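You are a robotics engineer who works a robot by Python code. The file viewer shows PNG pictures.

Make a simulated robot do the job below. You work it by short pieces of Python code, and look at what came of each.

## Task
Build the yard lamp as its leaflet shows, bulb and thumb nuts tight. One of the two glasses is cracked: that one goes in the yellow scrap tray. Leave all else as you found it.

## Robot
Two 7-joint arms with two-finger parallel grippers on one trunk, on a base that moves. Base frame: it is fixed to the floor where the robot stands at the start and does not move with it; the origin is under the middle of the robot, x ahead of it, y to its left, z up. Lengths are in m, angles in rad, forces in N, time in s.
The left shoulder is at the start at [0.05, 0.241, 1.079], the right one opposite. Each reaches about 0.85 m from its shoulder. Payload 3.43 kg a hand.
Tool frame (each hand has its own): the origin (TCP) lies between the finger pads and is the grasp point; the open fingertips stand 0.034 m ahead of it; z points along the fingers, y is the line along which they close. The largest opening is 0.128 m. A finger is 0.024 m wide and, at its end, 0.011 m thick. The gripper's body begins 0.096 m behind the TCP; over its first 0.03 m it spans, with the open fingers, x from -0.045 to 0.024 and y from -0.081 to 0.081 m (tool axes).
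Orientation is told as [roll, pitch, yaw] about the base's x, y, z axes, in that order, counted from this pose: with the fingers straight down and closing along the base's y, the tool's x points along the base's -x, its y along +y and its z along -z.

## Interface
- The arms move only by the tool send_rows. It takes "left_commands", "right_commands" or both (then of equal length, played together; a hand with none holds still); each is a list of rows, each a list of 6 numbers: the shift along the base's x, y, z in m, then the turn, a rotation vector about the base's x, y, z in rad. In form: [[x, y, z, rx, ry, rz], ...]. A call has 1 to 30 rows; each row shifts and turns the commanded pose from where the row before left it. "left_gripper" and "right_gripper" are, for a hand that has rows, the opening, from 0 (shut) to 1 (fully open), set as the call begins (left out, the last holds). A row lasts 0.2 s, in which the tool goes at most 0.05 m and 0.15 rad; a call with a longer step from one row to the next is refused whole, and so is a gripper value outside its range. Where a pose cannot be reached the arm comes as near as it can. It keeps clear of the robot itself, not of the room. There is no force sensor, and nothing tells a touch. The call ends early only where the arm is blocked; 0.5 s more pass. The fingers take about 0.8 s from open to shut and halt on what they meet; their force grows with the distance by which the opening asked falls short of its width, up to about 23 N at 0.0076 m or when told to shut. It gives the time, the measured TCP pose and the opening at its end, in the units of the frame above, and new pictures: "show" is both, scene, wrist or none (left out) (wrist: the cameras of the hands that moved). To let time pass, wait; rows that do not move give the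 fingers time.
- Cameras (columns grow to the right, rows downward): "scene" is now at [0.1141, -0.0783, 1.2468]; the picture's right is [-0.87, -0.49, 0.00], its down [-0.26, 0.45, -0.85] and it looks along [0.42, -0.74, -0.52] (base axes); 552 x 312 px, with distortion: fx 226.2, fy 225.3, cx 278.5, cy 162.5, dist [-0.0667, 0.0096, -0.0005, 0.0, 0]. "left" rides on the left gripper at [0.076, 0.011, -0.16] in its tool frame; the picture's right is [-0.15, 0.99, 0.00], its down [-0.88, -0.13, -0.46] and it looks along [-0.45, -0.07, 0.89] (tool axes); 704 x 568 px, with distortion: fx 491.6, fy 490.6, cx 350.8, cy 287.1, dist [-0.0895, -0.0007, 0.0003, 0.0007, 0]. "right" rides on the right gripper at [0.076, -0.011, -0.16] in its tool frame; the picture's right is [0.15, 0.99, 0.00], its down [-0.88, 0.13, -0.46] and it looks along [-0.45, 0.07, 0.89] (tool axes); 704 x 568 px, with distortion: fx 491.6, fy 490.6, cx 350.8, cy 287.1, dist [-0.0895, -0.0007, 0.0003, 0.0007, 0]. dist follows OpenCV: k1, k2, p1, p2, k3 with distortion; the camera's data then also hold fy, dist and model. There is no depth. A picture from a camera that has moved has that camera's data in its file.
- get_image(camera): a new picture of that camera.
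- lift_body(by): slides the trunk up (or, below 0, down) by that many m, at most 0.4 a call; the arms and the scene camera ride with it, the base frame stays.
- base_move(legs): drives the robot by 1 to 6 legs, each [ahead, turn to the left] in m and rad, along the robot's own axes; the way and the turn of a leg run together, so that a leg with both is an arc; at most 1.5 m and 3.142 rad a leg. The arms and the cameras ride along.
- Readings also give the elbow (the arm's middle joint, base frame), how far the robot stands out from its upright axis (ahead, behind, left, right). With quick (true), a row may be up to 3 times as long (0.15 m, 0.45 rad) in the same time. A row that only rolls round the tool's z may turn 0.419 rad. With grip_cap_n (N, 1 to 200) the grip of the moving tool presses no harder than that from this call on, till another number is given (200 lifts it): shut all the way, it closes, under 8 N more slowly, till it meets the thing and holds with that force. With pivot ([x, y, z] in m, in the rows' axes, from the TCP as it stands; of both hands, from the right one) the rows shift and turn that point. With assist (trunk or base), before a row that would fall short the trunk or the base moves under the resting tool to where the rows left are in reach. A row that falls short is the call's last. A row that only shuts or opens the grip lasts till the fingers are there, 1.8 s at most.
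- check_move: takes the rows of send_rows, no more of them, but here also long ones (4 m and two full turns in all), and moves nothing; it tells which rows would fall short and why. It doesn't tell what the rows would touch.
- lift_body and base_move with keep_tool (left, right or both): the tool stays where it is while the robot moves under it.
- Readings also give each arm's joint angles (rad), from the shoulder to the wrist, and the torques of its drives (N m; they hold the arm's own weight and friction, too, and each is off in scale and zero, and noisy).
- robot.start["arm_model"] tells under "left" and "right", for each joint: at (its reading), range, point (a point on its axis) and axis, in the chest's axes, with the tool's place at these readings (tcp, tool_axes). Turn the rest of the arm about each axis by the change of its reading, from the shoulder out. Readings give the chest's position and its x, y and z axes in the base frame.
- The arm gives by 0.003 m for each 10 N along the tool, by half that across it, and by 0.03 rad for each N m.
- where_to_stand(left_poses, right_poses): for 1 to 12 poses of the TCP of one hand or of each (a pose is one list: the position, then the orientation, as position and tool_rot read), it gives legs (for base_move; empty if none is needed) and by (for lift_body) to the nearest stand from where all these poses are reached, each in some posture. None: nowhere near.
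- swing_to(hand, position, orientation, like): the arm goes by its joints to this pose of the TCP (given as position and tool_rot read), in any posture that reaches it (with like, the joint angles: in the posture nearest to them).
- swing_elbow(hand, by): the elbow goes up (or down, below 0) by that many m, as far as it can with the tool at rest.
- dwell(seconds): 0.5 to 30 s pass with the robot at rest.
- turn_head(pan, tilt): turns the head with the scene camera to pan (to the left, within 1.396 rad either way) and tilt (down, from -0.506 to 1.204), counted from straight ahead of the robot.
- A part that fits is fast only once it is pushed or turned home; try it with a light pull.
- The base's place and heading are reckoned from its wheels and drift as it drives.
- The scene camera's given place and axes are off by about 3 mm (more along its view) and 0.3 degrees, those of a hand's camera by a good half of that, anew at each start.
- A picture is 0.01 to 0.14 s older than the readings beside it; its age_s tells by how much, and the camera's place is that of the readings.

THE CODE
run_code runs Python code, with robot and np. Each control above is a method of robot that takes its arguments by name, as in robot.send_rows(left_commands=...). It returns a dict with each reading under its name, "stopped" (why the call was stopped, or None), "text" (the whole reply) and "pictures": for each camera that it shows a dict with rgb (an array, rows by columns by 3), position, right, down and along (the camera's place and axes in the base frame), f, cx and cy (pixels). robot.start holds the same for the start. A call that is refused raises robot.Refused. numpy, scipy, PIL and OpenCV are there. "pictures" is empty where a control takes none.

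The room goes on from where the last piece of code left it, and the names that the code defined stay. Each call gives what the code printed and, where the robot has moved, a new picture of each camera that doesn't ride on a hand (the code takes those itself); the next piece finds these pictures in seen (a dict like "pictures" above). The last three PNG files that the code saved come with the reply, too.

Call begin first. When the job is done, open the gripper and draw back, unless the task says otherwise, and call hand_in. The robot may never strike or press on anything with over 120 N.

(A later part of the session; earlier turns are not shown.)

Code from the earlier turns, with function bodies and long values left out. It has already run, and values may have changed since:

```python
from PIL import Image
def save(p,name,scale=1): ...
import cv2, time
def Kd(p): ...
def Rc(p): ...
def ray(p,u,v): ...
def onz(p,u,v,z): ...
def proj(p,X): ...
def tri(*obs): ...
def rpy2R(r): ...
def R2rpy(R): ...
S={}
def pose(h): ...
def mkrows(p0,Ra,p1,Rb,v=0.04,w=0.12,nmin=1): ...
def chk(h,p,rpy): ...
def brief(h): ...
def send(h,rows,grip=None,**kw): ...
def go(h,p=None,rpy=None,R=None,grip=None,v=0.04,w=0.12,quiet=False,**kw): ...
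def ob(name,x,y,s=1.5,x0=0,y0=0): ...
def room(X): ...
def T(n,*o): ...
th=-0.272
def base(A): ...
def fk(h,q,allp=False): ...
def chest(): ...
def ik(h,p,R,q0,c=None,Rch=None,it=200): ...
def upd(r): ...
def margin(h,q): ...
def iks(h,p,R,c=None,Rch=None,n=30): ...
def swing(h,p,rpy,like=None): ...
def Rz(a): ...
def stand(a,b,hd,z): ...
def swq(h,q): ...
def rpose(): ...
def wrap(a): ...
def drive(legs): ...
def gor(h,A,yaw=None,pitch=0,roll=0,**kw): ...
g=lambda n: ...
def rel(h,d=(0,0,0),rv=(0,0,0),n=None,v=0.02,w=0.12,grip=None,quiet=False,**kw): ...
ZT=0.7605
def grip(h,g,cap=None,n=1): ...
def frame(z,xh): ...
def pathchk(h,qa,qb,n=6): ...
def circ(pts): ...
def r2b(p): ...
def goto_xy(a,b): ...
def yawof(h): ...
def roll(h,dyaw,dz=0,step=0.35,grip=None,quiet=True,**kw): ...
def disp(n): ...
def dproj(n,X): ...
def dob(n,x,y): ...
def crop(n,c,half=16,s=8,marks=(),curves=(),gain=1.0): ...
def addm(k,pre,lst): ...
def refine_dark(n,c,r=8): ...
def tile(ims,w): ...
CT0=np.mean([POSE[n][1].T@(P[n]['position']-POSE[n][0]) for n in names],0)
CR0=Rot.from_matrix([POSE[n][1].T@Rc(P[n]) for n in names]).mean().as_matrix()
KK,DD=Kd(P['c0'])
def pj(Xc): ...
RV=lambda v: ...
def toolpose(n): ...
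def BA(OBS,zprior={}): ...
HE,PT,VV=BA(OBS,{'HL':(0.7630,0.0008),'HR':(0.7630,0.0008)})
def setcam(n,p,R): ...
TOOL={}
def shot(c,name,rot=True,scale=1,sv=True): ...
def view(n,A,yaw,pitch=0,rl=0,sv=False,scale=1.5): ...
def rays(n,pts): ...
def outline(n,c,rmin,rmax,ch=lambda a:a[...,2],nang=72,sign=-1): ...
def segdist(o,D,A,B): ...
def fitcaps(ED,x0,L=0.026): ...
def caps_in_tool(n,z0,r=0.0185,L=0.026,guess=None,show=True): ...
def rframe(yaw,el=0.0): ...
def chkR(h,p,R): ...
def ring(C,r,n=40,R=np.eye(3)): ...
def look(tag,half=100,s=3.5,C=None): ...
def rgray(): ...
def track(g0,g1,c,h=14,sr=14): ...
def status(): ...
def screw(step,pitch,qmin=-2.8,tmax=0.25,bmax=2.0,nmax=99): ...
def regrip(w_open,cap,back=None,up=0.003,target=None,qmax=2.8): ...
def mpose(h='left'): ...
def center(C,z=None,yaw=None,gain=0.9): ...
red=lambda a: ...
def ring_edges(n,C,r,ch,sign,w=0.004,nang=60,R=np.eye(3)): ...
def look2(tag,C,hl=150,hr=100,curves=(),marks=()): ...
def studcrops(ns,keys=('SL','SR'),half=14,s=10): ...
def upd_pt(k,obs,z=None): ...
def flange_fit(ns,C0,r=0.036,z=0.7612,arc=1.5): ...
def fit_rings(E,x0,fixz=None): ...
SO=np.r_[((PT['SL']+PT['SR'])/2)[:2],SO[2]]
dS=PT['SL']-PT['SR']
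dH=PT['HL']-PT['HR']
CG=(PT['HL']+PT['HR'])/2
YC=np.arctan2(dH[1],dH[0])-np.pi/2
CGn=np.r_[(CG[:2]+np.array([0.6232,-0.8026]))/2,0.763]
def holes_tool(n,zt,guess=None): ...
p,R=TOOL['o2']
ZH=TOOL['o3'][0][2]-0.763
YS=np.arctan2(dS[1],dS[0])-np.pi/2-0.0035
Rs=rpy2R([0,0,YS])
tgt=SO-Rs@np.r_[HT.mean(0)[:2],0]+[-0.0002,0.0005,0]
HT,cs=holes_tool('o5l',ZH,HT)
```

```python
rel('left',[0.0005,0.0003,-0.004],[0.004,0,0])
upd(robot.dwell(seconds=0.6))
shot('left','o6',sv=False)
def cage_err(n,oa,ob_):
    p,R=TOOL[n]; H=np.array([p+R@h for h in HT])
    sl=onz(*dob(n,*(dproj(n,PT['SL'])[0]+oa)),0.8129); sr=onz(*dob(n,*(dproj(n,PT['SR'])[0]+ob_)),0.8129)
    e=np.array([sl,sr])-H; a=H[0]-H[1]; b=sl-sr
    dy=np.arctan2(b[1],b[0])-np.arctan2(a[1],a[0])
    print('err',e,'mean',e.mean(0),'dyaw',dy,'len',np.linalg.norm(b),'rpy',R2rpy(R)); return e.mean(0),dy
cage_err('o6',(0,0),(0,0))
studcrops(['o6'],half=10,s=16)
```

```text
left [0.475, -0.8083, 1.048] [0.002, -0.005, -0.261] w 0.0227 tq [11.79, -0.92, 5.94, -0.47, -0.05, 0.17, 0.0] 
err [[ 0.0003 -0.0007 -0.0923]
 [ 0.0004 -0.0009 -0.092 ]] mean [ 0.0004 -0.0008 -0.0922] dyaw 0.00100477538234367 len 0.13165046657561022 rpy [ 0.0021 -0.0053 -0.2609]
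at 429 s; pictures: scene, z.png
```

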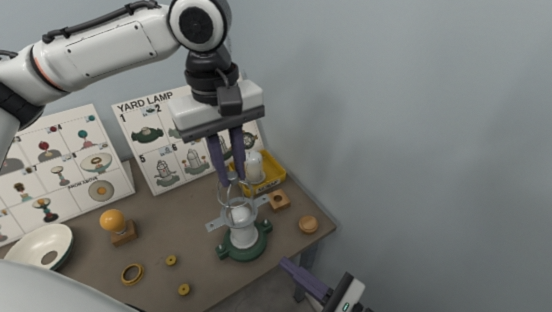

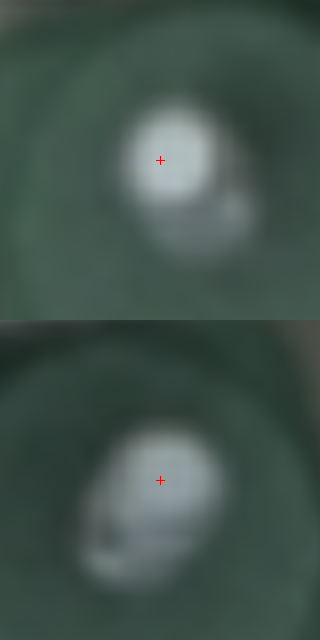

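```python
e,dy=cage_err('o6',(0.75,-0.3),(0.7,-0.3))
rel('left',[e[0]-0.0002,e[1]+0.0006,-0.005],[0,0,dy])
zc=S['left_position'][2]
for i in range(6):
    rel('left',[0,0,-0.005],n=2); zc-=0.005
    if S['left_position'][2]-zc>0.003 or S['left_joint torques'][0]<10: print('resist'); break
look2('o7',SO+[0,0,0.04],hl=150,hr=110,marks=[PT['SL'],PT['SR']])
HT2,cs=holes_tool('o7l',ZH,HT)
```

```text
err [[ 0.0003 -0.0014 -0.0923]
 [ 0.0004 -0.0015 -0.092 ]] mean [ 0.0004 -0.0014 -0.0922] dyaw 0.0009947702574275574 len 0.13165537474704134 rpy [ 0.0021 -0.0053 -0.2609]
left [0.4754, -0.8073, 1.0436] [0.002, -0.005, -0.261] w 0.0227 tq [12.26, -0.65, 5.57, -1.38, -0.06, 0.1, 0.0] 
left [0.4765, -0.8089, 1.0394] [0.002, -0.005, -0.261] w 0.0227 tq [11.94, -0.47, 5.76, -0.53, -0.15, 0.05, 0.07] 
left [0.4746, -0.8078, 1.0342] [0.002, -0.005, -0.261] w 0.0227 tq [11.64, -0.33, 5.61, -0.4, -0.08, 0.12, 0.07] 
left [0.4755, -0.8085, 1.0286] [0.002, -0.005, -0.261] w 0.0227 tq [11.77, -0.9, 5.39, -0.46, -0.1, 0.1, 0.09] 
left [0.4747, -0.8085, 1.0239] [0.002, -0.003, -0.261] w 0.0227 tq [12.17, -0.71, 6.25, -0.79, -0.07, 0.12, 0.03] 
left [0.4756, -0.8088, 1.0182] [0.004, -0.003, -0.261] w 0.0227 tq [12.28, -0.44, 6.07, -0.8, -0.19, 0.26, -0.05] 
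left [0.4764, -0.8095, 1.0126] [0.004, -0.005, -0.261] w 0.0227 tq [11.97, -0.4, 5.94, -0.5, -0.2, 0.18, 0.07] 
tool [ 0.4759 -0.809   1.0128] [ 0.005  -0.0047 -0.2606] rel [-0.0011 -0.0002  0.1554]
holes in tool [[-0.0001  0.066   0.1429]
 [-0.0007 -0.0655  0.1429]] mid [-0.0004  0.0002  0.1429] ang -0.003964768778846742 len 0.1315287561951118
at 434 s; pictures: scene, o7.png
```

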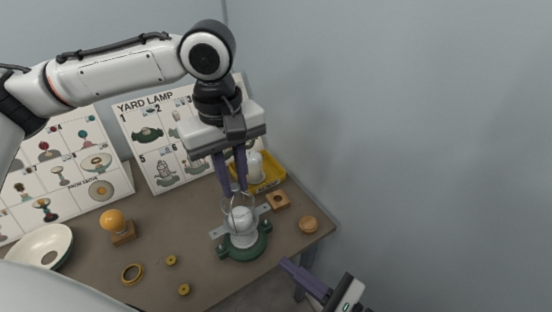

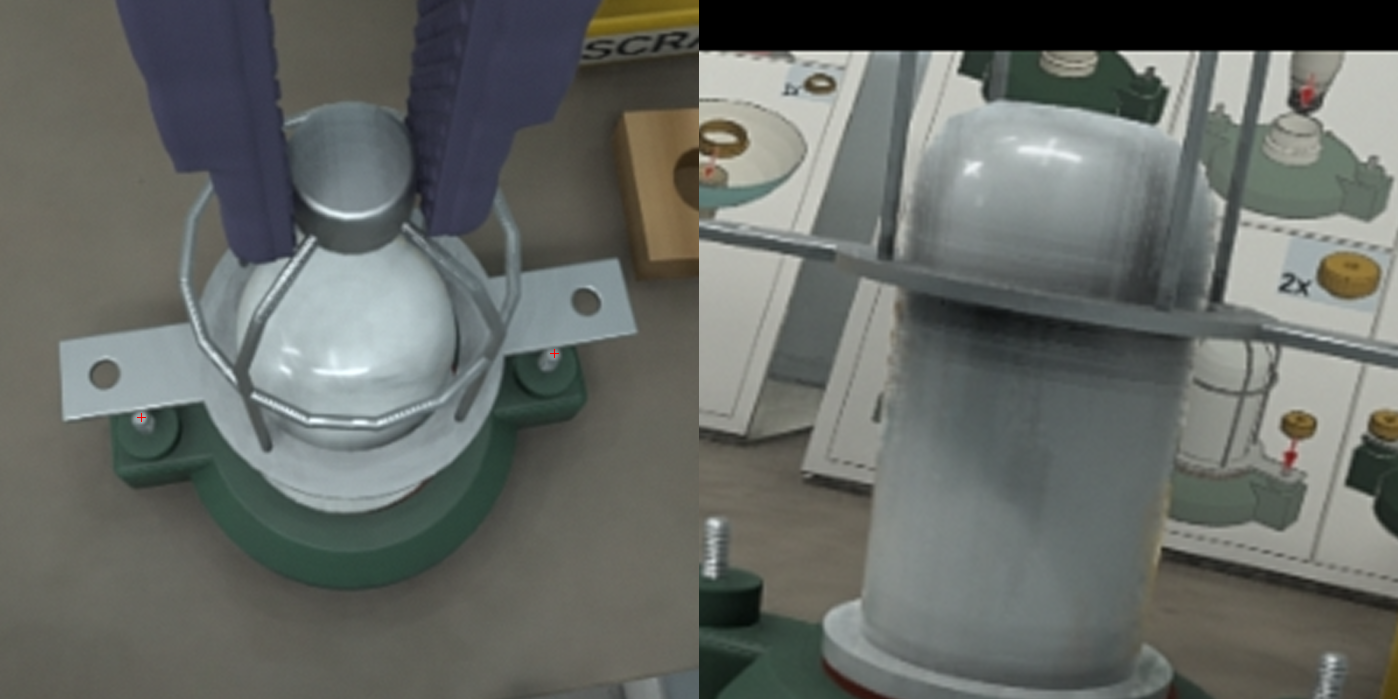

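```python
zc=S['left_position'][2]
for i in range(5):
    rel('left',[0,0,-0.0104],n=3); zc-=0.0104
    if S['left_position'][2]-zc>0.0035 or S['left_joint torques'][0]<10: print('resist'); break
upd(robot.dwell(seconds=0.5))
look2('o8',SO+[0,0,0.0],hl=130,hr=125)
cage_err('o8l',(0,0),(0,0))
studcrops(['o8l'],half=12,s=14)
```

```text
left [0.4751, -0.8097, 1.0028] [0.004, -0.003, -0.261] w 0.0227 tq [11.95, -1.29, 5.84, -0.59, -0.19, 0.15, 0.06] 
left [0.4747, -0.8094, 0.9938] [0.004, -0.003, -0.261] w 0.0227 tq [12.2, -0.37, 5.64, -0.62, 0.04, -0.01, 0.03] 
left [0.4755, -0.8108, 0.9826] [0.008, -0.003, -0.26] w 0.0227 tq [11.86, -0.26, 6.17, 0.26, -0.27, 0.35, 0.04] 
left [0.4762, -0.8094, 0.9729] [0.003, -0.005, -0.26] w 0.0227 tq [11.14, -0.63, 5.56, 0.24, -0.14, 0.11, 0.07] 
left [0.476, -0.8093, 0.961] [0.003, -0.005, -0.26] w 0.0227 tq [11.98, -0.23, 5.64, 0.18, -0.07, 0.13, 0.04] 
tool [ 0.4757 -0.8093  0.9611] [ 0.0028 -0.0055 -0.26  ] rel [-0.0013 -0.0005  0.1436]
err [[-0.0001  0.0002 -0.0055]
 [-0.0001  0.0001 -0.0051]] mean [-0.0001  0.0002 -0.0053] dyaw 0.0001816916763481835 len 0.1316504665756614 rpy [ 0.0028 -0.0055 -0.26  ]
at 440 s; pictures: scene, o8.png, z.png
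```

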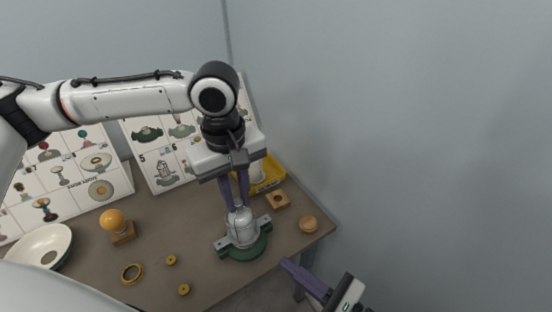

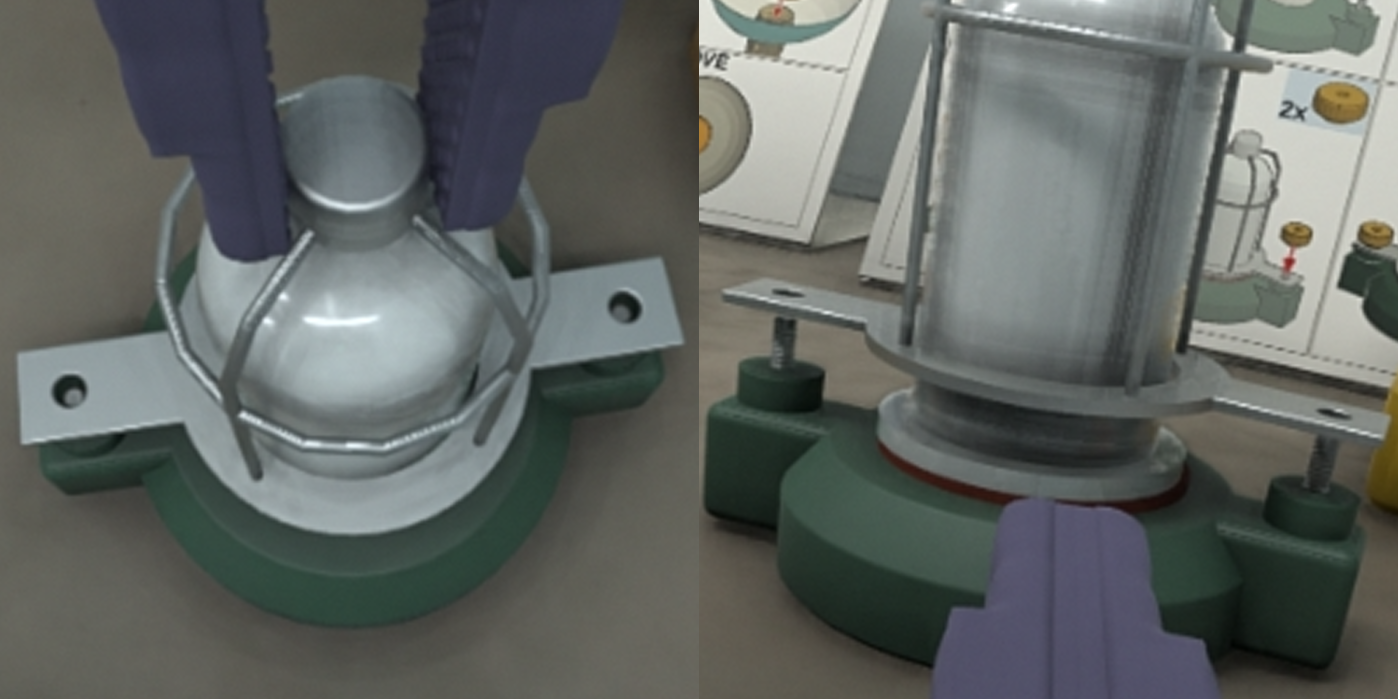

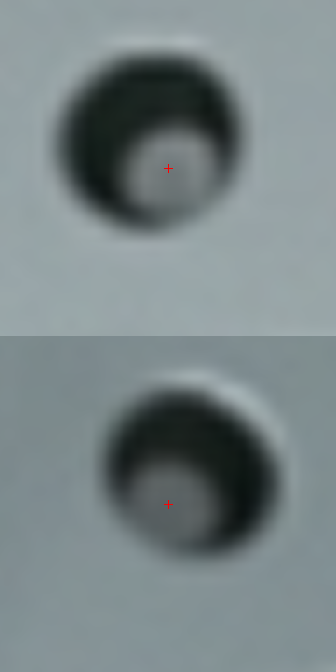

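```python
zc=S['left_position'][2]
for i in range(11):
    rel('left',[0,0,-0.002]); zc-=0.002
    if S['left_joint torques'][0]<10.2: print('resist',zc); break
upd(robot.dwell(seconds=0.5))
look2('o9',SO+[0,0,-0.01],hl=130,hr=125)
```

```text
left [0.476, -0.8092, 0.9576] [0.003, -0.005, -0.26] w 0.0227 tq [12.15, -0.04, 5.67, 0.18, -0.01, 0.03, 0.01] 
left [0.4754, -0.8092, 0.9568] [0.003, -0.006, -0.26] w 0.0227 tq [11.69, -0.06, 5.77, 0.32, -0.14, 0.16, 0.08] 
left [0.4759, -0.8093, 0.9546] [0.003, -0.006, -0.26] w 0.0227 tq [11.83, -0.55, 5.54, 0.17, -0.07, 0.16, 0.06] 
left [0.4756, -0.8091, 0.9546] [0.003, -0.006, -0.26] w 0.0227 tq [11.84, 0.14, 5.71, -0.05, 0.0, 0.05, 0.0] 
left [0.4755, -0.8094, 0.952] [0.003, -0.006, -0.26] w 0.0227 tq [11.83, 0.24, 5.69, -0.31, 0.02, 0.11, 0.02] 
left [0.477, -0.8093, 0.95] [0.003, -0.006, -0.26] w 0.0227 tq [12.09, 0.15, 5.43, -0.29, -0.03, 0.07, 0.0] 
left [0.4766, -0.8088, 0.947] [0.003, -0.005, -0.26] w 0.0227 tq [11.81, 0.08, 5.65, 0.13, -0.11, 0.13, 0.05] 
left [0.476, -0.8088, 0.9458] [0.003, -0.006, -0.26] w 0.0227 tq [11.1, 0.15, 5.23, 0.55, -0.14, 0.23, 0.15] 
left [0.4764, -0.8088, 0.9457] [0.001, -0.005, -0.26] w 0.0227 tq [10.08, -0.77, 4.44, 0.11, -0.29, 0.25, 0.05] 
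resist 0.9430999999999999
tool [ 0.477  -0.8091  0.9456] [ 0.0011 -0.0046 -0.26  ] rel [ 0.0001 -0.0003  0.1381]
at 445 s; pictures: scene, o9.png
```

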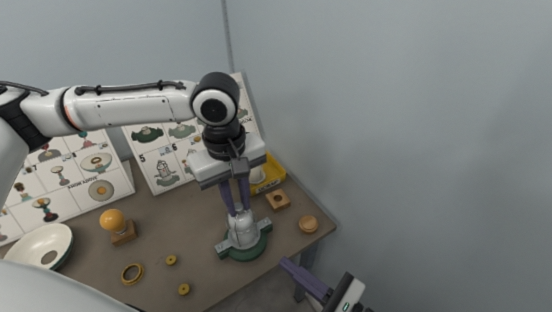

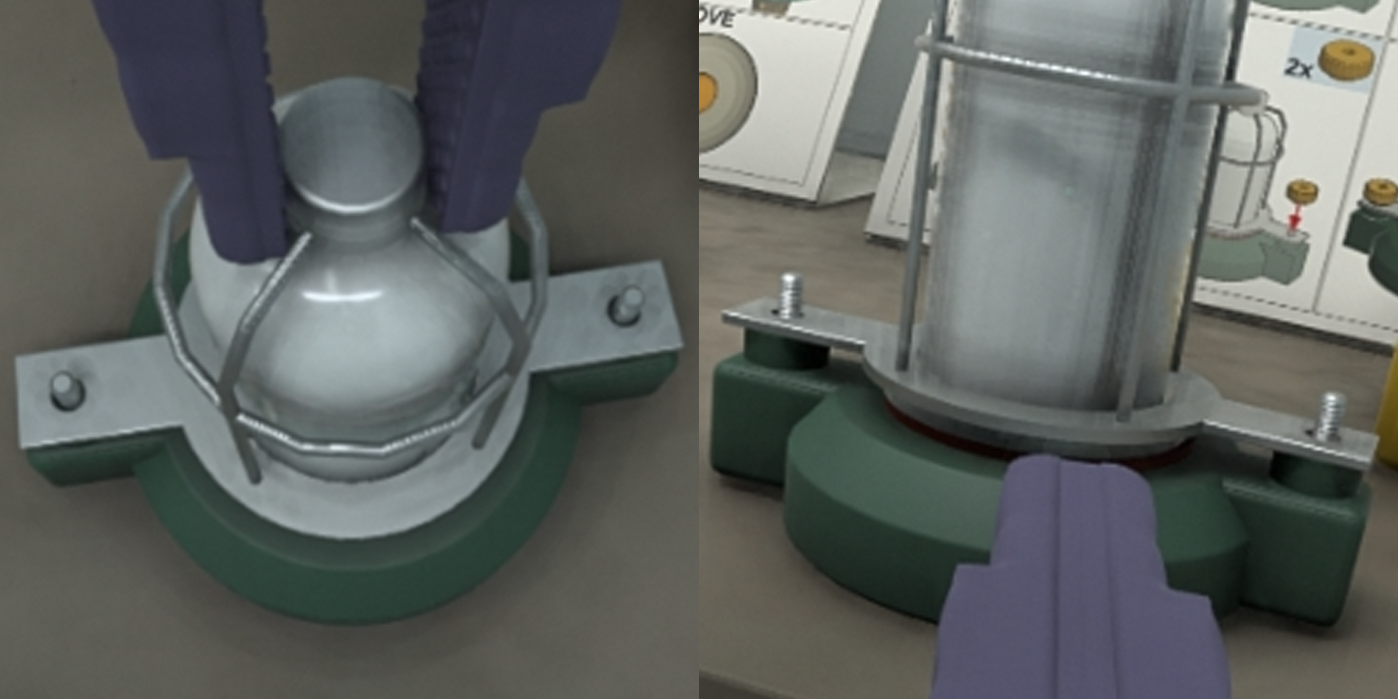

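```python
rel('left',[0,0,0.002])
grip('left',0.045/0.128,cap=200,n=3)
rel('left',[0,0,0.05],v=0.02)
grip('left',1)
upd(robot.dwell(seconds=0.5))
shot('left','p0',scale=1.2); shot('right','p1',scale=1.5)
# finger outer edge in tool frame from picture m2 (width 0.0246)
C=CR0@RV(HE[3:]); o=CT0+HE[:3]
def toolray(x,y,s=1.5):
    u=703-((x+0.5)/s-0.5); v=567-((y+0.5)/s-0.5)
    q=cv2.undistortPointsIter(np.array([[[u,v]]]),KK,DD,None,None,(3,50,1e-9))[0,0]; return C@np.r_[q,1]
for nme,pts in dict(leftouter=[(455,527),(441,474),(419,472),(400,410),(375,360),(347,268)],rightouter=[(625,505),(645,444),(668,440),(690,385),(715,330),(752,226)],inner=[(494,529),(464,250),(590,514),(660,228)]).items():
    for x,y in pts:
        d=toolray(x,y); X=o+d*(0.012-o[0])/d[0]; print(nme,(x,y),X,'thick',round(abs(X[1])-0.0123,4),'above tip',round(0.034-X[2],4))
```

```text
left [0.476, -0.8087, 0.9462] [0.003, -0.005, -0.26] w 0.0227 tq [11.91, -0.83, 5.52, 0.08, -0.15, 0.14, 0.09] 
left width 0.0446 [0.4755, -0.8101, 0.9443]
left [0.4759, -0.8079, 0.9959] [0.003, -0.006, -0.26] w 0.0446 tq [11.92, -1.78, 4.93, -0.93, 0.04, 0.0, 0.03] 
left width 0.1273 [0.4766, -0.8075, 0.9944]
leftouter (455, 527) [0.012  0.024  0.0287] thick 0.0117 above tip 0.0053
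leftouter (441, 474) [ 0.012   0.0239 -0.008 ] thick 0.0116 above tip 0.042
leftouter (419, 472) [ 0.012   0.0285 -0.0107] thick 0.0162 above tip 0.0447
leftouter (400, 410) [ 0.012   0.0281 -0.0401] thick 0.0158 above tip 0.0741
leftouter (375, 360) [ 0.012   0.0294 -0.058 ] thick 0.0171 above tip 0.092
leftouter (347, 268) [ 0.012   0.0289 -0.0818] thick 0.0166 above tip 0.1158
rightouter (625, 505) [ 0.012  -0.023   0.0304] thick 0.0107 above tip 0.0036
rightouter (645, 444) [ 0.012  -0.0229 -0.0092] thick 0.0106 above tip 0.0432
rightouter (668, 440) [ 0.012  -0.0282 -0.0096] thick 0.0159 above tip 0.0436
rightouter (690, 385) [ 0.012  -0.0284 -0.0349] thick 0.0161 above tip 0.0689
rightouter (715, 330) [ 0.012  -0.0291 -0.0541] thick 0.0168 above tip 0.0881
rightouter (752, 226) [ 0.012  -0.0285 -0.0809] thick 0.0162 above tip 0.1149
inner (494, 529) [0.012  0.0137 0.0348] thick 0.0014 above tip -0.0008
inner (464, 250) [ 0.012   0.0128 -0.0825] thick 0.0005 above tip 0.1165
inner (590, 514) [ 0.012  -0.0134  0.0337] thick 0.0011 above tip 0.0003
inner (660, 228) [ 0.012  -0.0146 -0.0825] thick 0.0023 above tip 0.1165
at 449 s; pictures: scene, p0.png, p1.png
```

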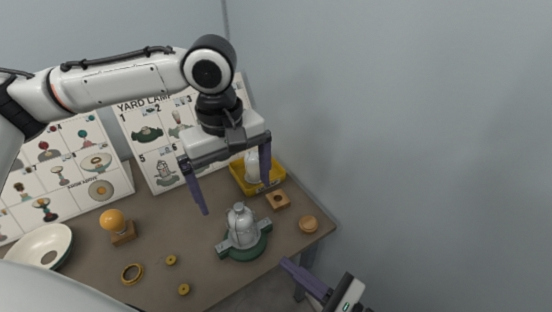

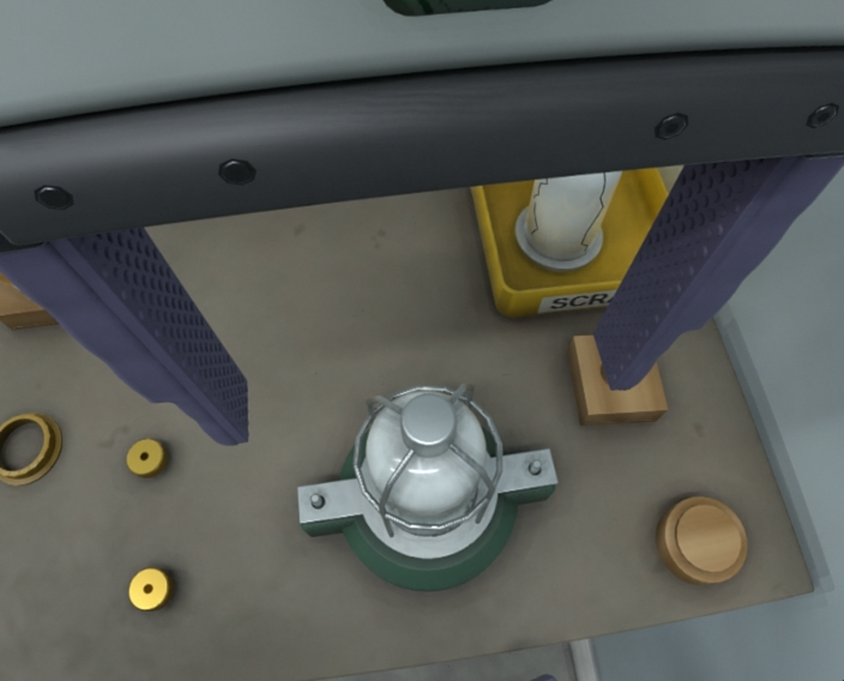

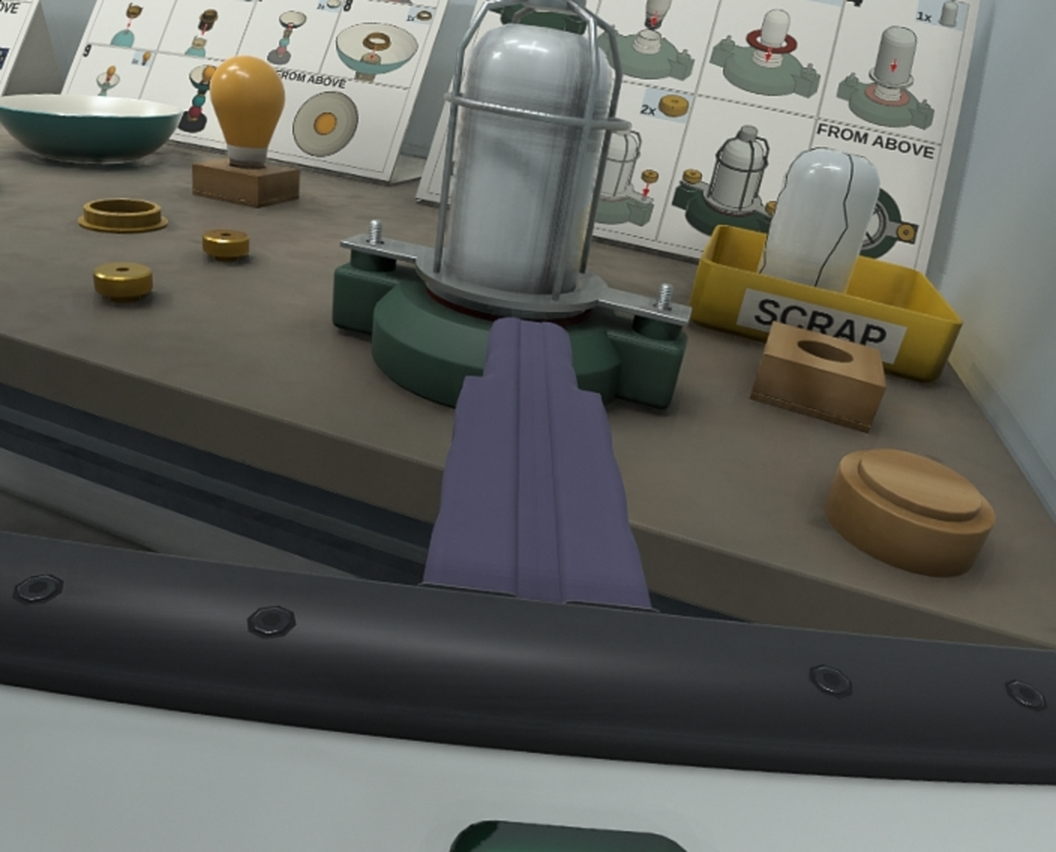

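```python
YN=np.arctan2(dS[1],dS[0])-np.pi
for k in ('N2','N1'):
    print(k); chk('left',PT[k]+[0,0,0.1],[0,0,YN]); 
    for z in (0.7975,0.96): print(ik('left',np.r_[PT[k][:2],z],rpy2R([0,0,YN]),S['left_joint angles'])[:2])
# hoop
for z in (0.866,0.870,0.874):
    print(z,circ([onz(*ob('p0',x,y,1.2),z) for x,y in [(354,455),(370,502),(430,532),(490,500),(503,455),(435,386)]]))
n='p1'; print('hoop z from side',[tri(dob('p1',*(np.array(a)/1.5)),ob('p0',*b,1.2))[0] for a,b in [((446,97),(356,475)),((628,125),(502,450))]])
A=room(PT['SL']); view('q0',[A[0],A[1],0.965],YN-th)
A=room(PT['SR']); view('q1',[A[0],A[1],0.965],YN-th)
view('q2',[A[0]+0.01,A[1]-0.05,0.965],YN-th)
Image.fromarray(np.hstack([crop(n,dproj(n,PT[k])[0],45,5.5,marks=dproj(n,PT[k])) for n,k in [('q0','SL'),('q1','SR'),('q2','SR')]])).save('z.png')
```

```text
N2
every row is in reach
(array([ 1.1963,  1.5212, -1.7738,  2.2639,  1.1622, -1.1506,  0.2   ]), np.float64(7.586424988319006e-05))
(array([ 1.5185,  1.6547, -1.4513,  2.404 ,  1.6235, -1.613 ,  0.1177]), np.float64(7.57499120968682e-05))
N1
left hand would fall short: row 1 (row 1: joint 4 at its end (1 is at the shoulder); short by 0.053 m and 0.367 rad; the last pose is in reach with the trunk moved by -0.2 m; with assist the robot looks for a place from which the rows are in reach)
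(array([ 1.1472,  1.3958, -1.8422,  2.4633,  0.9562, -1.2293,  0.5677]), np.float64(0.006843351243816837))
(array([ 1.5209,  1.5595, -1.4302,  2.4633,  1.6524, -1.6143,  0.4622]), np.float64(0.07959110990140011))
0.866 (array([ 0.4785, -0.8088]), np.float64(0.03744678956339021), np.float64(0.0003806672654455001))
0.87 (array([ 0.4774, -0.8084]), np.float64(0.03692886968147267), np.float64(0.0003754023242450513))
0.874 (array([ 0.4764, -0.8079]), np.float64(0.03641094979955639), np.float64(0.00037013738304442906))
hoop z from side [array([ 0.4827, -0.7718,  0.8685]), array([ 0.465 , -0.8436,  0.87  ])]
left [0.4925, -0.747, 0.9655] [-0.001, 0.001, -1.824] w 0.1273 q [1.508, 1.119, -1.421, 2.274, 1.611, -1.66, 0.525] elb [0.6859, -0.5201, 1.1753] stop None t 452.8
left [0.4602, -0.8704, 0.9659] [0.0, 0.002, -1.822] w 0.1273 q [1.541, 0.717, -1.468, 1.833, 1.571, -1.658, 0.485] elb [0.6482, -0.6402, 1.1759] stop None t 454.6
left [0.4553, -0.9256, 0.9646] [-0.002, 0.001, -1.833] w 0.1273 q [1.539, 0.567, -1.468, 1.592, 1.546, -1.656, 0.384] elb [0.6228, -0.674, 1.1751] stop None t 456.0
at 456 s; pictures: scene, z.png
```

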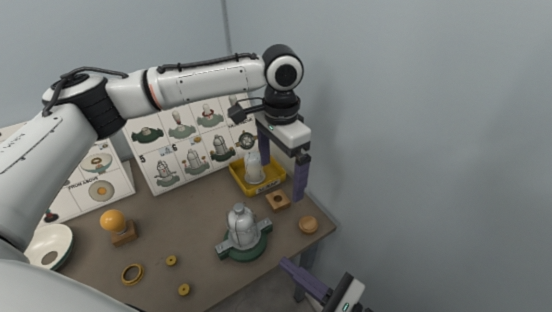

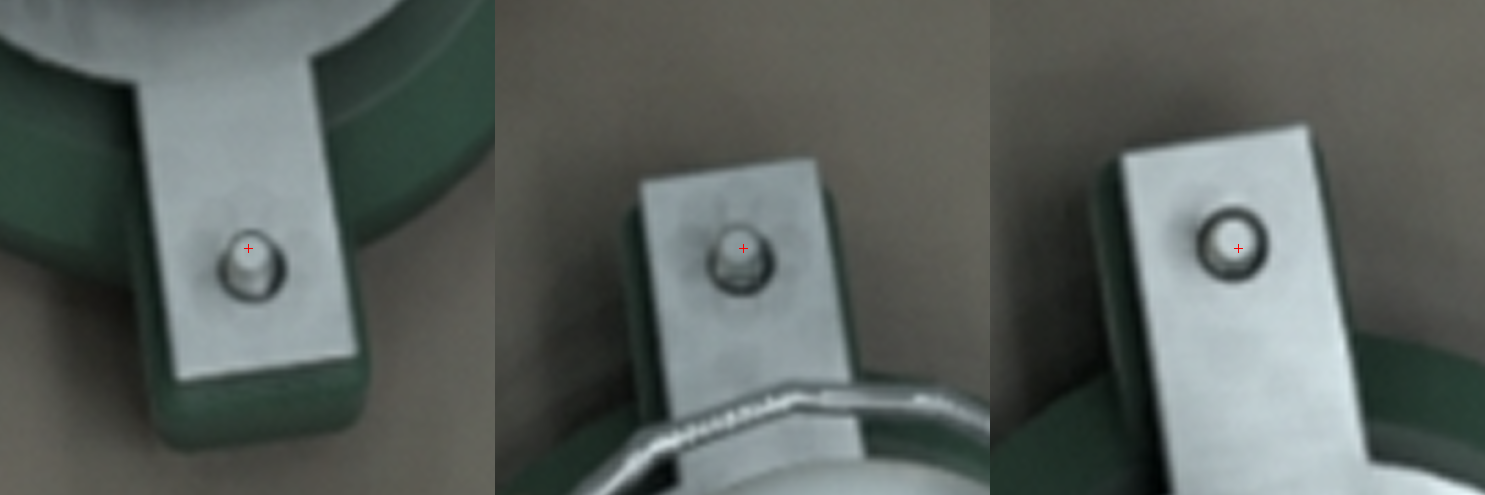

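```python
gor('left',[0.72,-0.68,0.975],YN-th)
gor('left',[0.74,-0.49,0.97],YN-th,grip=0.05/0.128)
N=PT['N2'].copy()
go('left',[N[0],N[1],0.83],[0,0,YN],v=0.025)
upd(robot.dwell(seconds=0.6))
def nut_tool(n,N,show=False):
    p,R=TOOL[n]; c=refine_dark(n,dproj(n,N)[0],11); X=onz(*dob(n,*c),N[2]); t=R.T@(X-p); print('nut world',X,'tool',t,'rpy',R2rpy(R)); return X,t,c
shot('left','u0',sv=False); X,t,c=nut_tool('u0',N)
Image.fromarray(crop('u0',c,130,2.7,[c])).save('z.png')
```

```text
left [0.5147, -0.8468, 0.9742] [0.002, -0.006, -1.823] w 0.1273 q [1.545, 0.883, -1.438, 1.873, 1.587, -1.677, 0.36] elb [0.668, -0.5924, 1.1754] stop None t 457.0
left [0.5782, -0.6721, 0.971] [-0.001, 0.0, -1.827] w 0.0503 q [1.489, 1.546, -1.398, 2.325, 1.634, -1.637, 0.15] elb [0.6798, -0.3914, 1.1869] stop None t 458.7
left [0.5759, -0.6443, 0.8299] [-0.001, 0.0, -1.827] w 0.0503 q [1.162, 1.564, -1.635, 2.311, 1.239, -1.229, 0.173] elb [0.6746, -0.3825, 1.1729] stop None t 460.5
nut world [ 0.5754 -0.6427  0.7738] tool [ 0.0016 -0.0007  0.057 ] rpy [-0.0016 -0.0008 -1.8267]
at 461 s; pictures: scene, z.png
```

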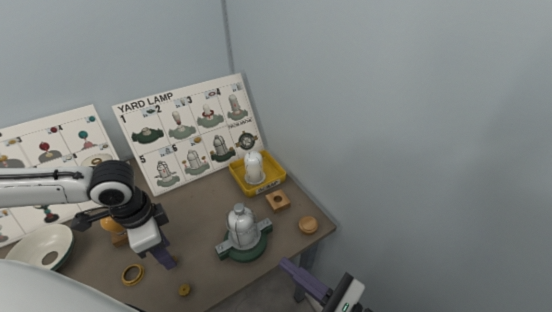

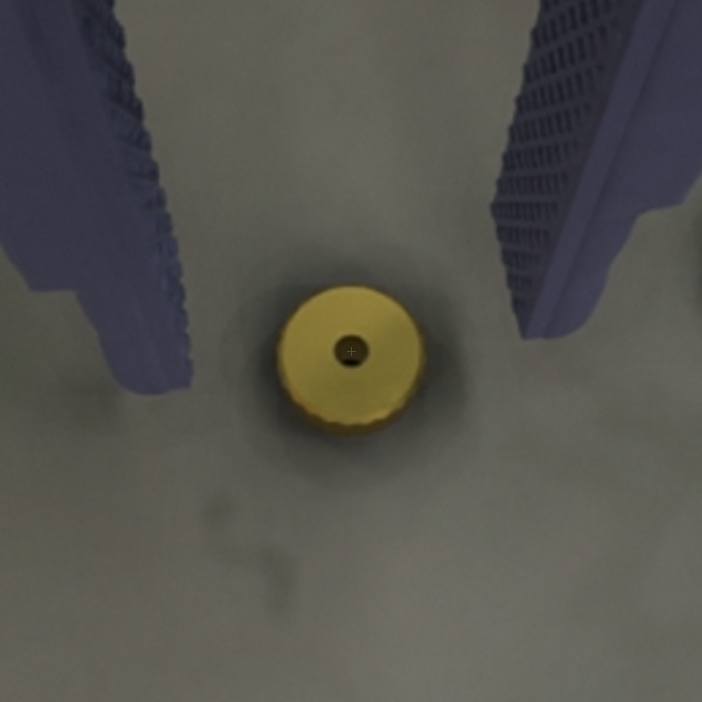

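```python
p,R=TOOL['u0']
rel('left',np.r_[(X-p)[:2],0.7977-p[2]],v=0.01,grip=0.038/0.128)
for i in range(3):
    upd(robot.dwell(seconds=0.5)); shot('left','u1',sv=False); X,t,c=nut_tool('u1',N); p,R=TOOL['u1']; print(p)
    if np.hypot(t[0],t[1])<0.0004: break
    rel('left',R@np.r_[t[:2],0],quiet=True)
grip('left',0,cap=200)
upd(robot.dwell(seconds=0.5)); shot('left','u2',sv=False); X,NT,c=nut_tool('u2',N); print(TOOL['u2'][0])
rel('left',[0,0,0.03],v=0.01)
upd(robot.dwell(seconds=0.5)); shot('left','u3',sv=False); c2=refine_dark('u3',c,11); print(c,c2)
Image.fromarray(np.hstack([crop('u2',c,70,5,[c]),crop('u3',c,70,5,[c2])])).save('z.png')
```

```text
left [0.5755, -0.6423, 0.7972] [-0.001, 0.0, -1.826] w 0.0384 tq [5.52, 3.62, 3.65, 2.05, -0.12, 0.15, 0.14] 
nut world [ 0.5751 -0.6436  0.7738] tool [-0.0011  0.0009  0.0228] rpy [-0.0016 -0.0009 -1.8255]
[ 0.5746 -0.6424  0.7965]
nut world [ 0.576  -0.6418  0.7738] tool [ 0.0004 -0.0007  0.0222] rpy [-0.0008  0.0002 -1.8258]
[ 0.5766 -0.6424  0.796 ]
nut world [ 0.5762 -0.6424  0.7738] tool [-0.0006  0.0007  0.0228] rpy [-0.0007  0.0006 -1.8267]
[ 0.5757 -0.6417  0.7965]
left width 0.0247 [0.5748, -0.6416, 0.7958]
nut world [ 0.5756 -0.6416  0.7738] tool [0.0001 0.0003 0.0222] rpy [-0.0012 -0.0004 -1.8259]
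[ 0.5753 -0.6417  0.796 ]
left [0.5765, -0.6411, 0.8276] [-0.001, 0.0, -1.826] w 0.0247 tq [5.78, 2.83, 4.4, 1.75, 0.05, -0.01, 0.0] 
[356.8732 310.261 ] [356.8614 310.0572]
at 468 s; pictures: scene, z.png
```

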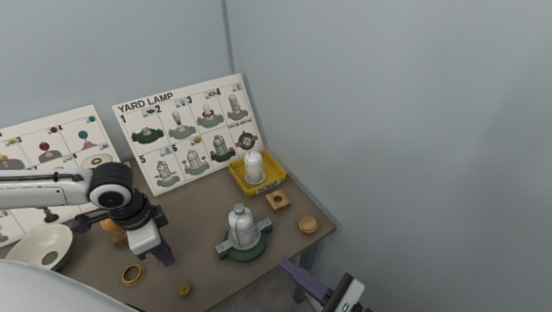

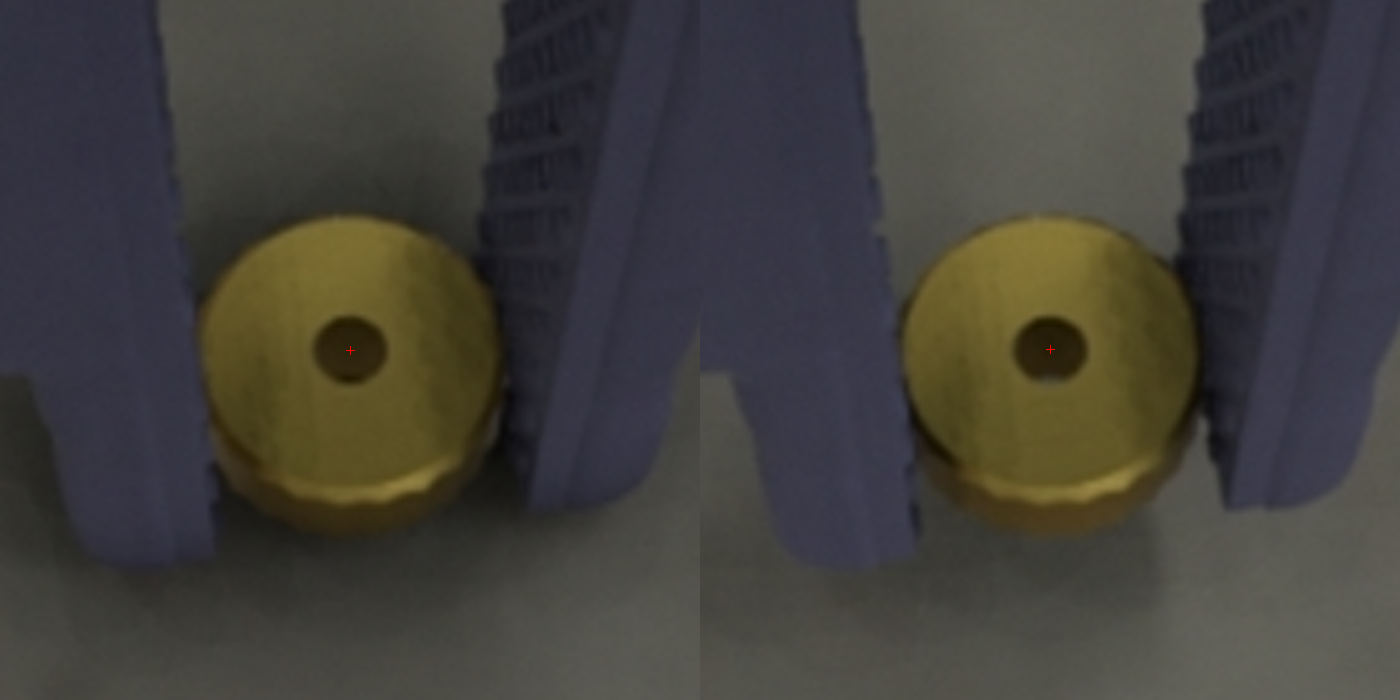

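```python
NB=0.796-ZT
rel('left',[0,0,0.15],v=0.03)
gor('left',[0.75,-0.69,0.978],YN-th,v=0.03)
ST=PT['SR']
go('left',[ST[0],ST[1],0.978],[0,0,YN],v=0.02)
upd(robot.dwell(seconds=0.5))
center(ST,z=0.905,yaw=YN) if False else None
go('left',[ST[0],ST[1],0.90],[0,0,YN],v=0.012)
upd(robot.dwell(seconds=0.6))
look2('u4',ST+[0,0,0.015],hl=70,hr=70,marks=[ST])
```

```text
left [0.5777, -0.6429, 0.979] [-0.003, 0.0, -1.826] w 0.0247 tq [5.12, 1.06, 4.27, -0.57, 0.02, -0.11, 0.04] 
left [0.5345, -0.8645, 0.9768] [0.004, 0.005, -1.825] w 0.0247 q [1.459, 0.845, -1.332, 1.763, 1.525, -1.744, 0.274] elb [0.665, -0.5985, 1.1631] stop None t 471.4
left [0.4615, -0.8735, 0.9764] [0.001, -0.002, -1.831] w 0.0247 q [1.464, 0.703, -1.342, 1.829, 1.531, -1.744, 0.475] elb [0.6439, -0.6375, 1.1597] stop None t 472.6
left [0.458, -0.8731, 0.9014] [0.001, -0.002, -1.831] w 0.0247 q [1.363, 0.709, -1.442, 1.822, 1.415, -1.599, 0.463] elb [0.644, -0.6339, 1.1295] stop None t 474.8
tool [ 0.4584 -0.8731  0.9012] [ 0.0001 -0.0024 -1.8312] rel [-0.0019 -0.0006  0.0733]
at 475 s; pictures: scene, u4.png
```

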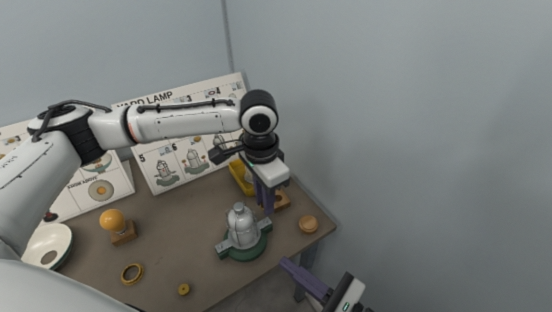

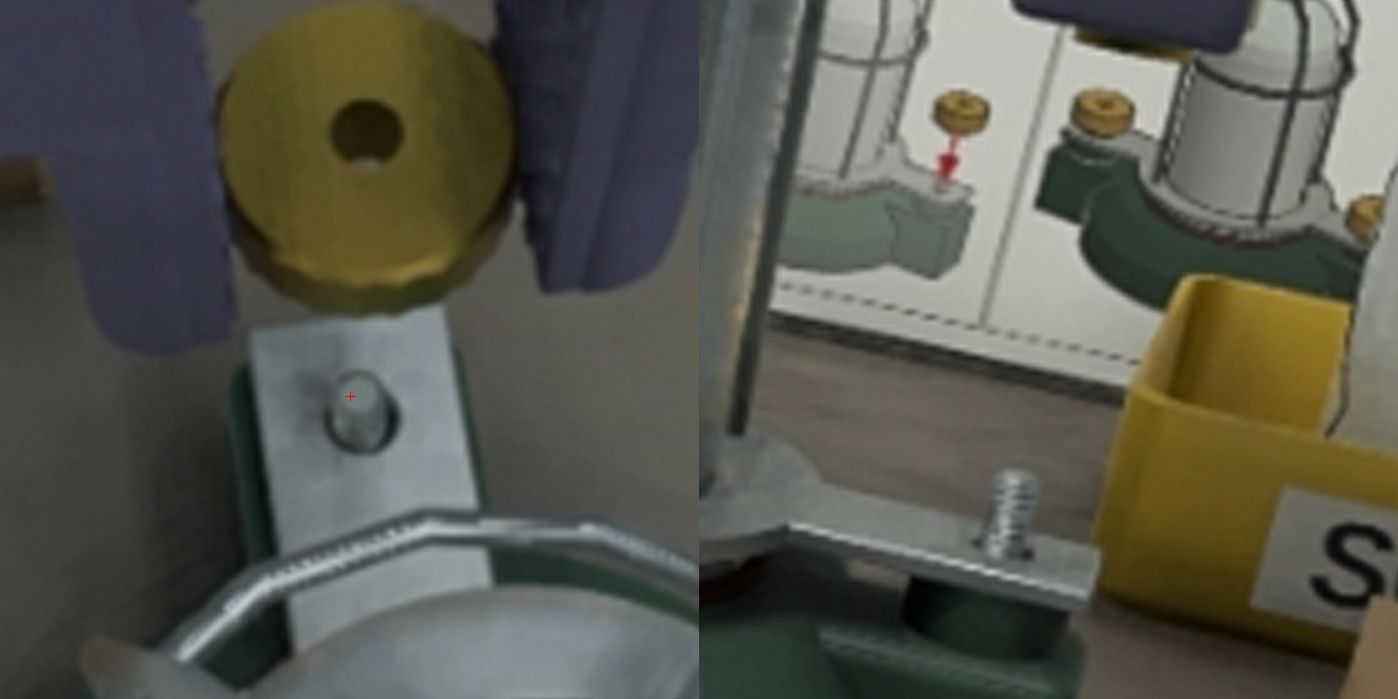

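```python
n='u4l'; Xs=onz(*dob(n,*(dproj(n,ST)[0]+[1.4,-1.0])),0.8129); p,R=TOOL[n]
nb=p+R@np.array([NT[0],NT[1],NB]); e=Xs-nb; print('stud',Xs,'nut bottom',nb,'e',e)
rel('left',[e[0],e[1],e[2]+0.003],v=0.008)
upd(robot.dwell(seconds=0.6))
def tabcurves(k):
    u=(PT[k]-SO); u[2]=0; u/=np.linalg.norm(u); w=np.array([-u[1],u[0],0]); c=np.r_[PT[k][:2],0.8027]
    return [np.array([c+u*t+s*w*0.011 for t in np.linspace(-0.025,0.011,19)]) for s in(1,-1)]
look2('u5',ST,hl=70,hr=45,curves=tabcurves('SR'))
Image.fromarray(crop('u4l',dproj('u4l',ST)[0],70,5,curves=[dproj('u4l',c) for c in tabcurves('SR')])).save('z.png')
```

```text
stud [ 0.4594 -0.8727  0.8129] nut bottom [ 0.4587 -0.8731  0.8657] e [ 0.0007  0.0004 -0.0528]
left [0.4617, -0.8727, 0.8516] [0.001, -0.002, -1.831] w 0.0247 tq [13.62, 0.8, 5.97, 2.02, -0.05, 0.01, 0.07] 
tool [ 0.4612 -0.8728  0.8524] [-0.0001 -0.0023 -1.8313] rel [ 0.0009 -0.0003  0.0395]
at 478 s; pictures: scene, u5.png, z.png
```

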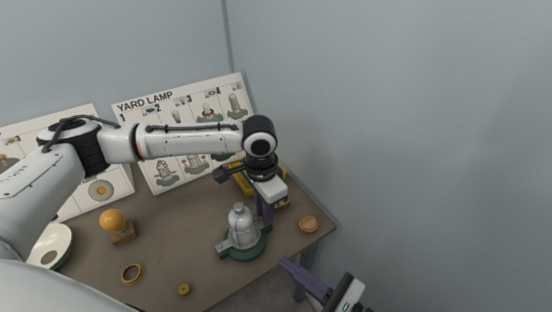

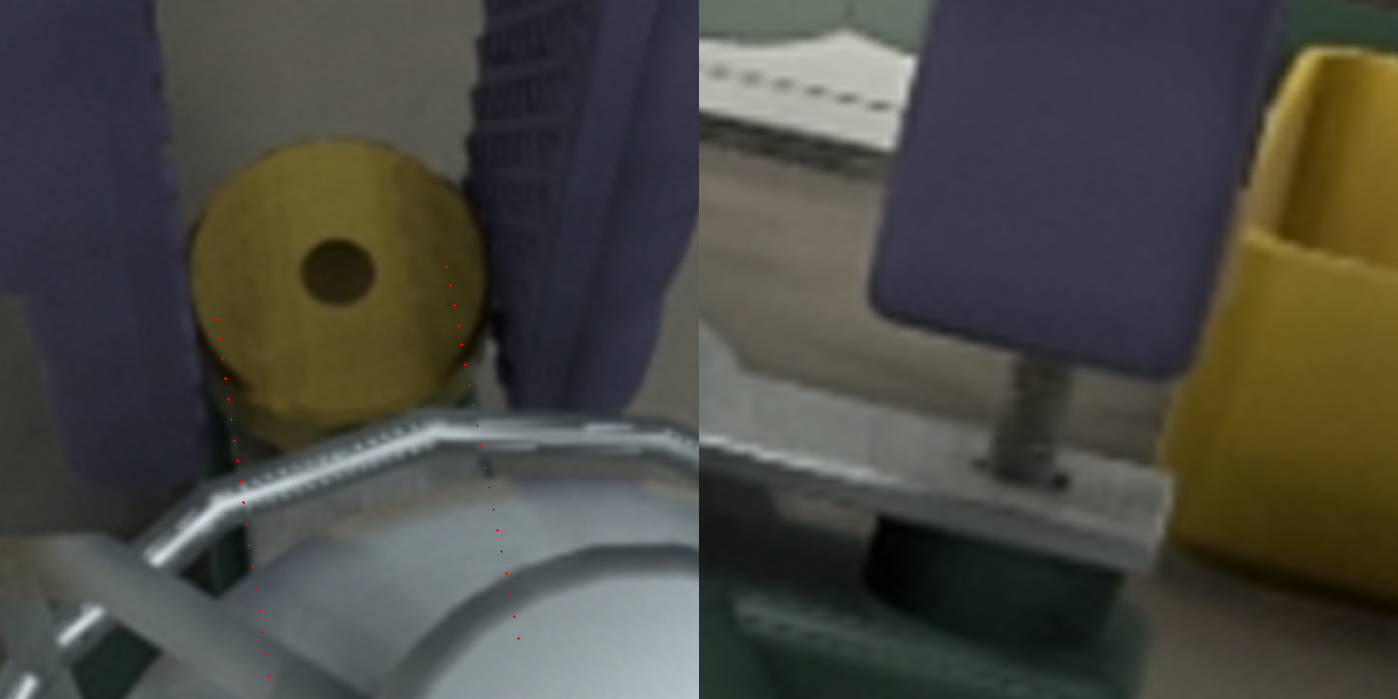

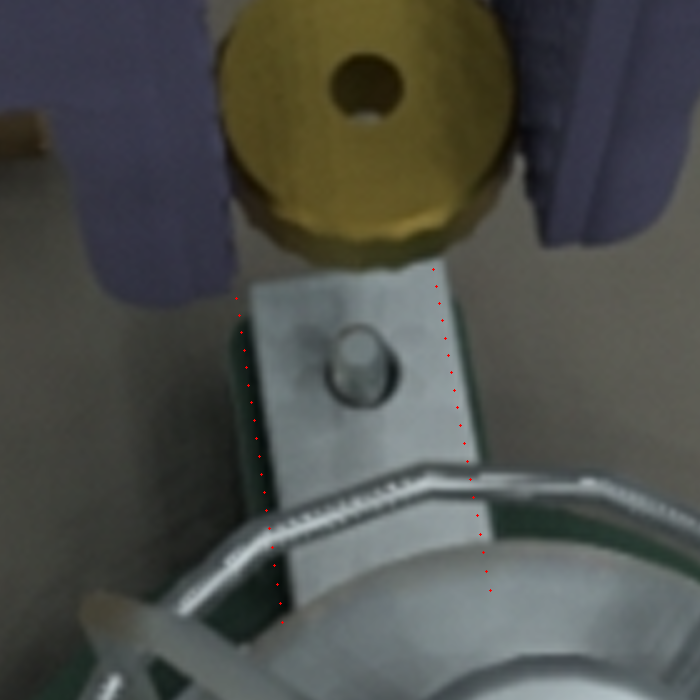

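```python
rel('left',[-0.0004,0.0001,0],quiet=True)
roll('left',0.58,step=0.14)
upd(robot.dwell(seconds=0.6))
look2('u6',ST,hl=110,hr=45,curves=tabcurves('SR'))
```

```text
tool [ 0.4595 -0.8732  0.8511] [-0.     -0.0029 -1.2494] rel [-0.0008 -0.0007  0.0382]
at 480 s; pictures: scene, u6.png
```

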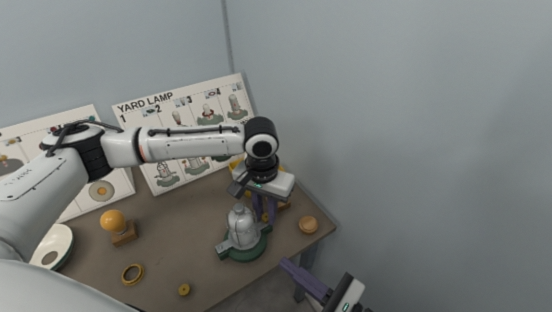

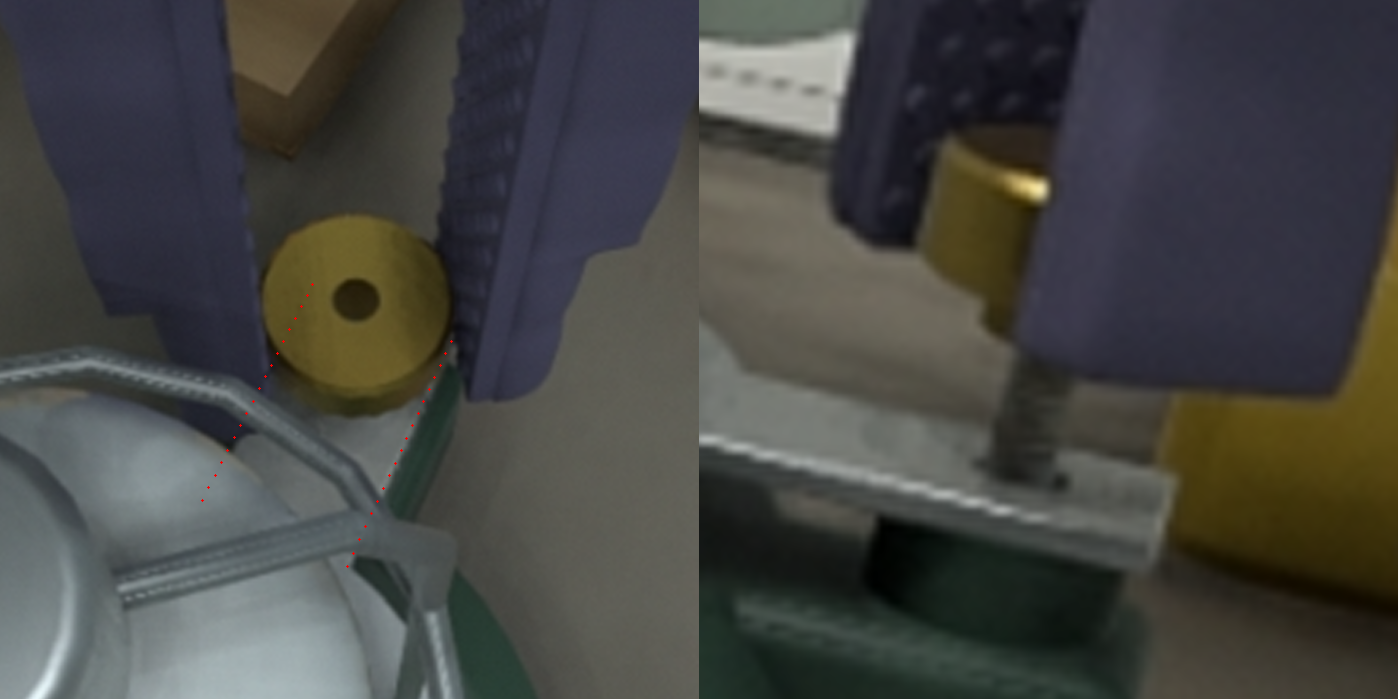

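```python
def side_overlay(n,ST,zn,off=(0,0),half=35,s=14):
    cs=[ring(np.r_[ST[:2],z],0.0027,16) for z in (0.8027,0.808,0.8129)]+[ring(np.r_[ST[:2],z],0.0128,48) for z in (zn+0.0035,zn+0.0125)]+[ring(np.r_[ST[:2],zn],0.007,24)]
    return crop(n,dproj(n,ST+[0,0,0.004])[0],half,s,curves=[dproj(n,c)+off for c in cs],gain=1.6)
Image.fromarray(side_overlay('u6r',ST,0.8511-NB)).save('z.png')
```

```text
at 480 s; pictures: z.png
```

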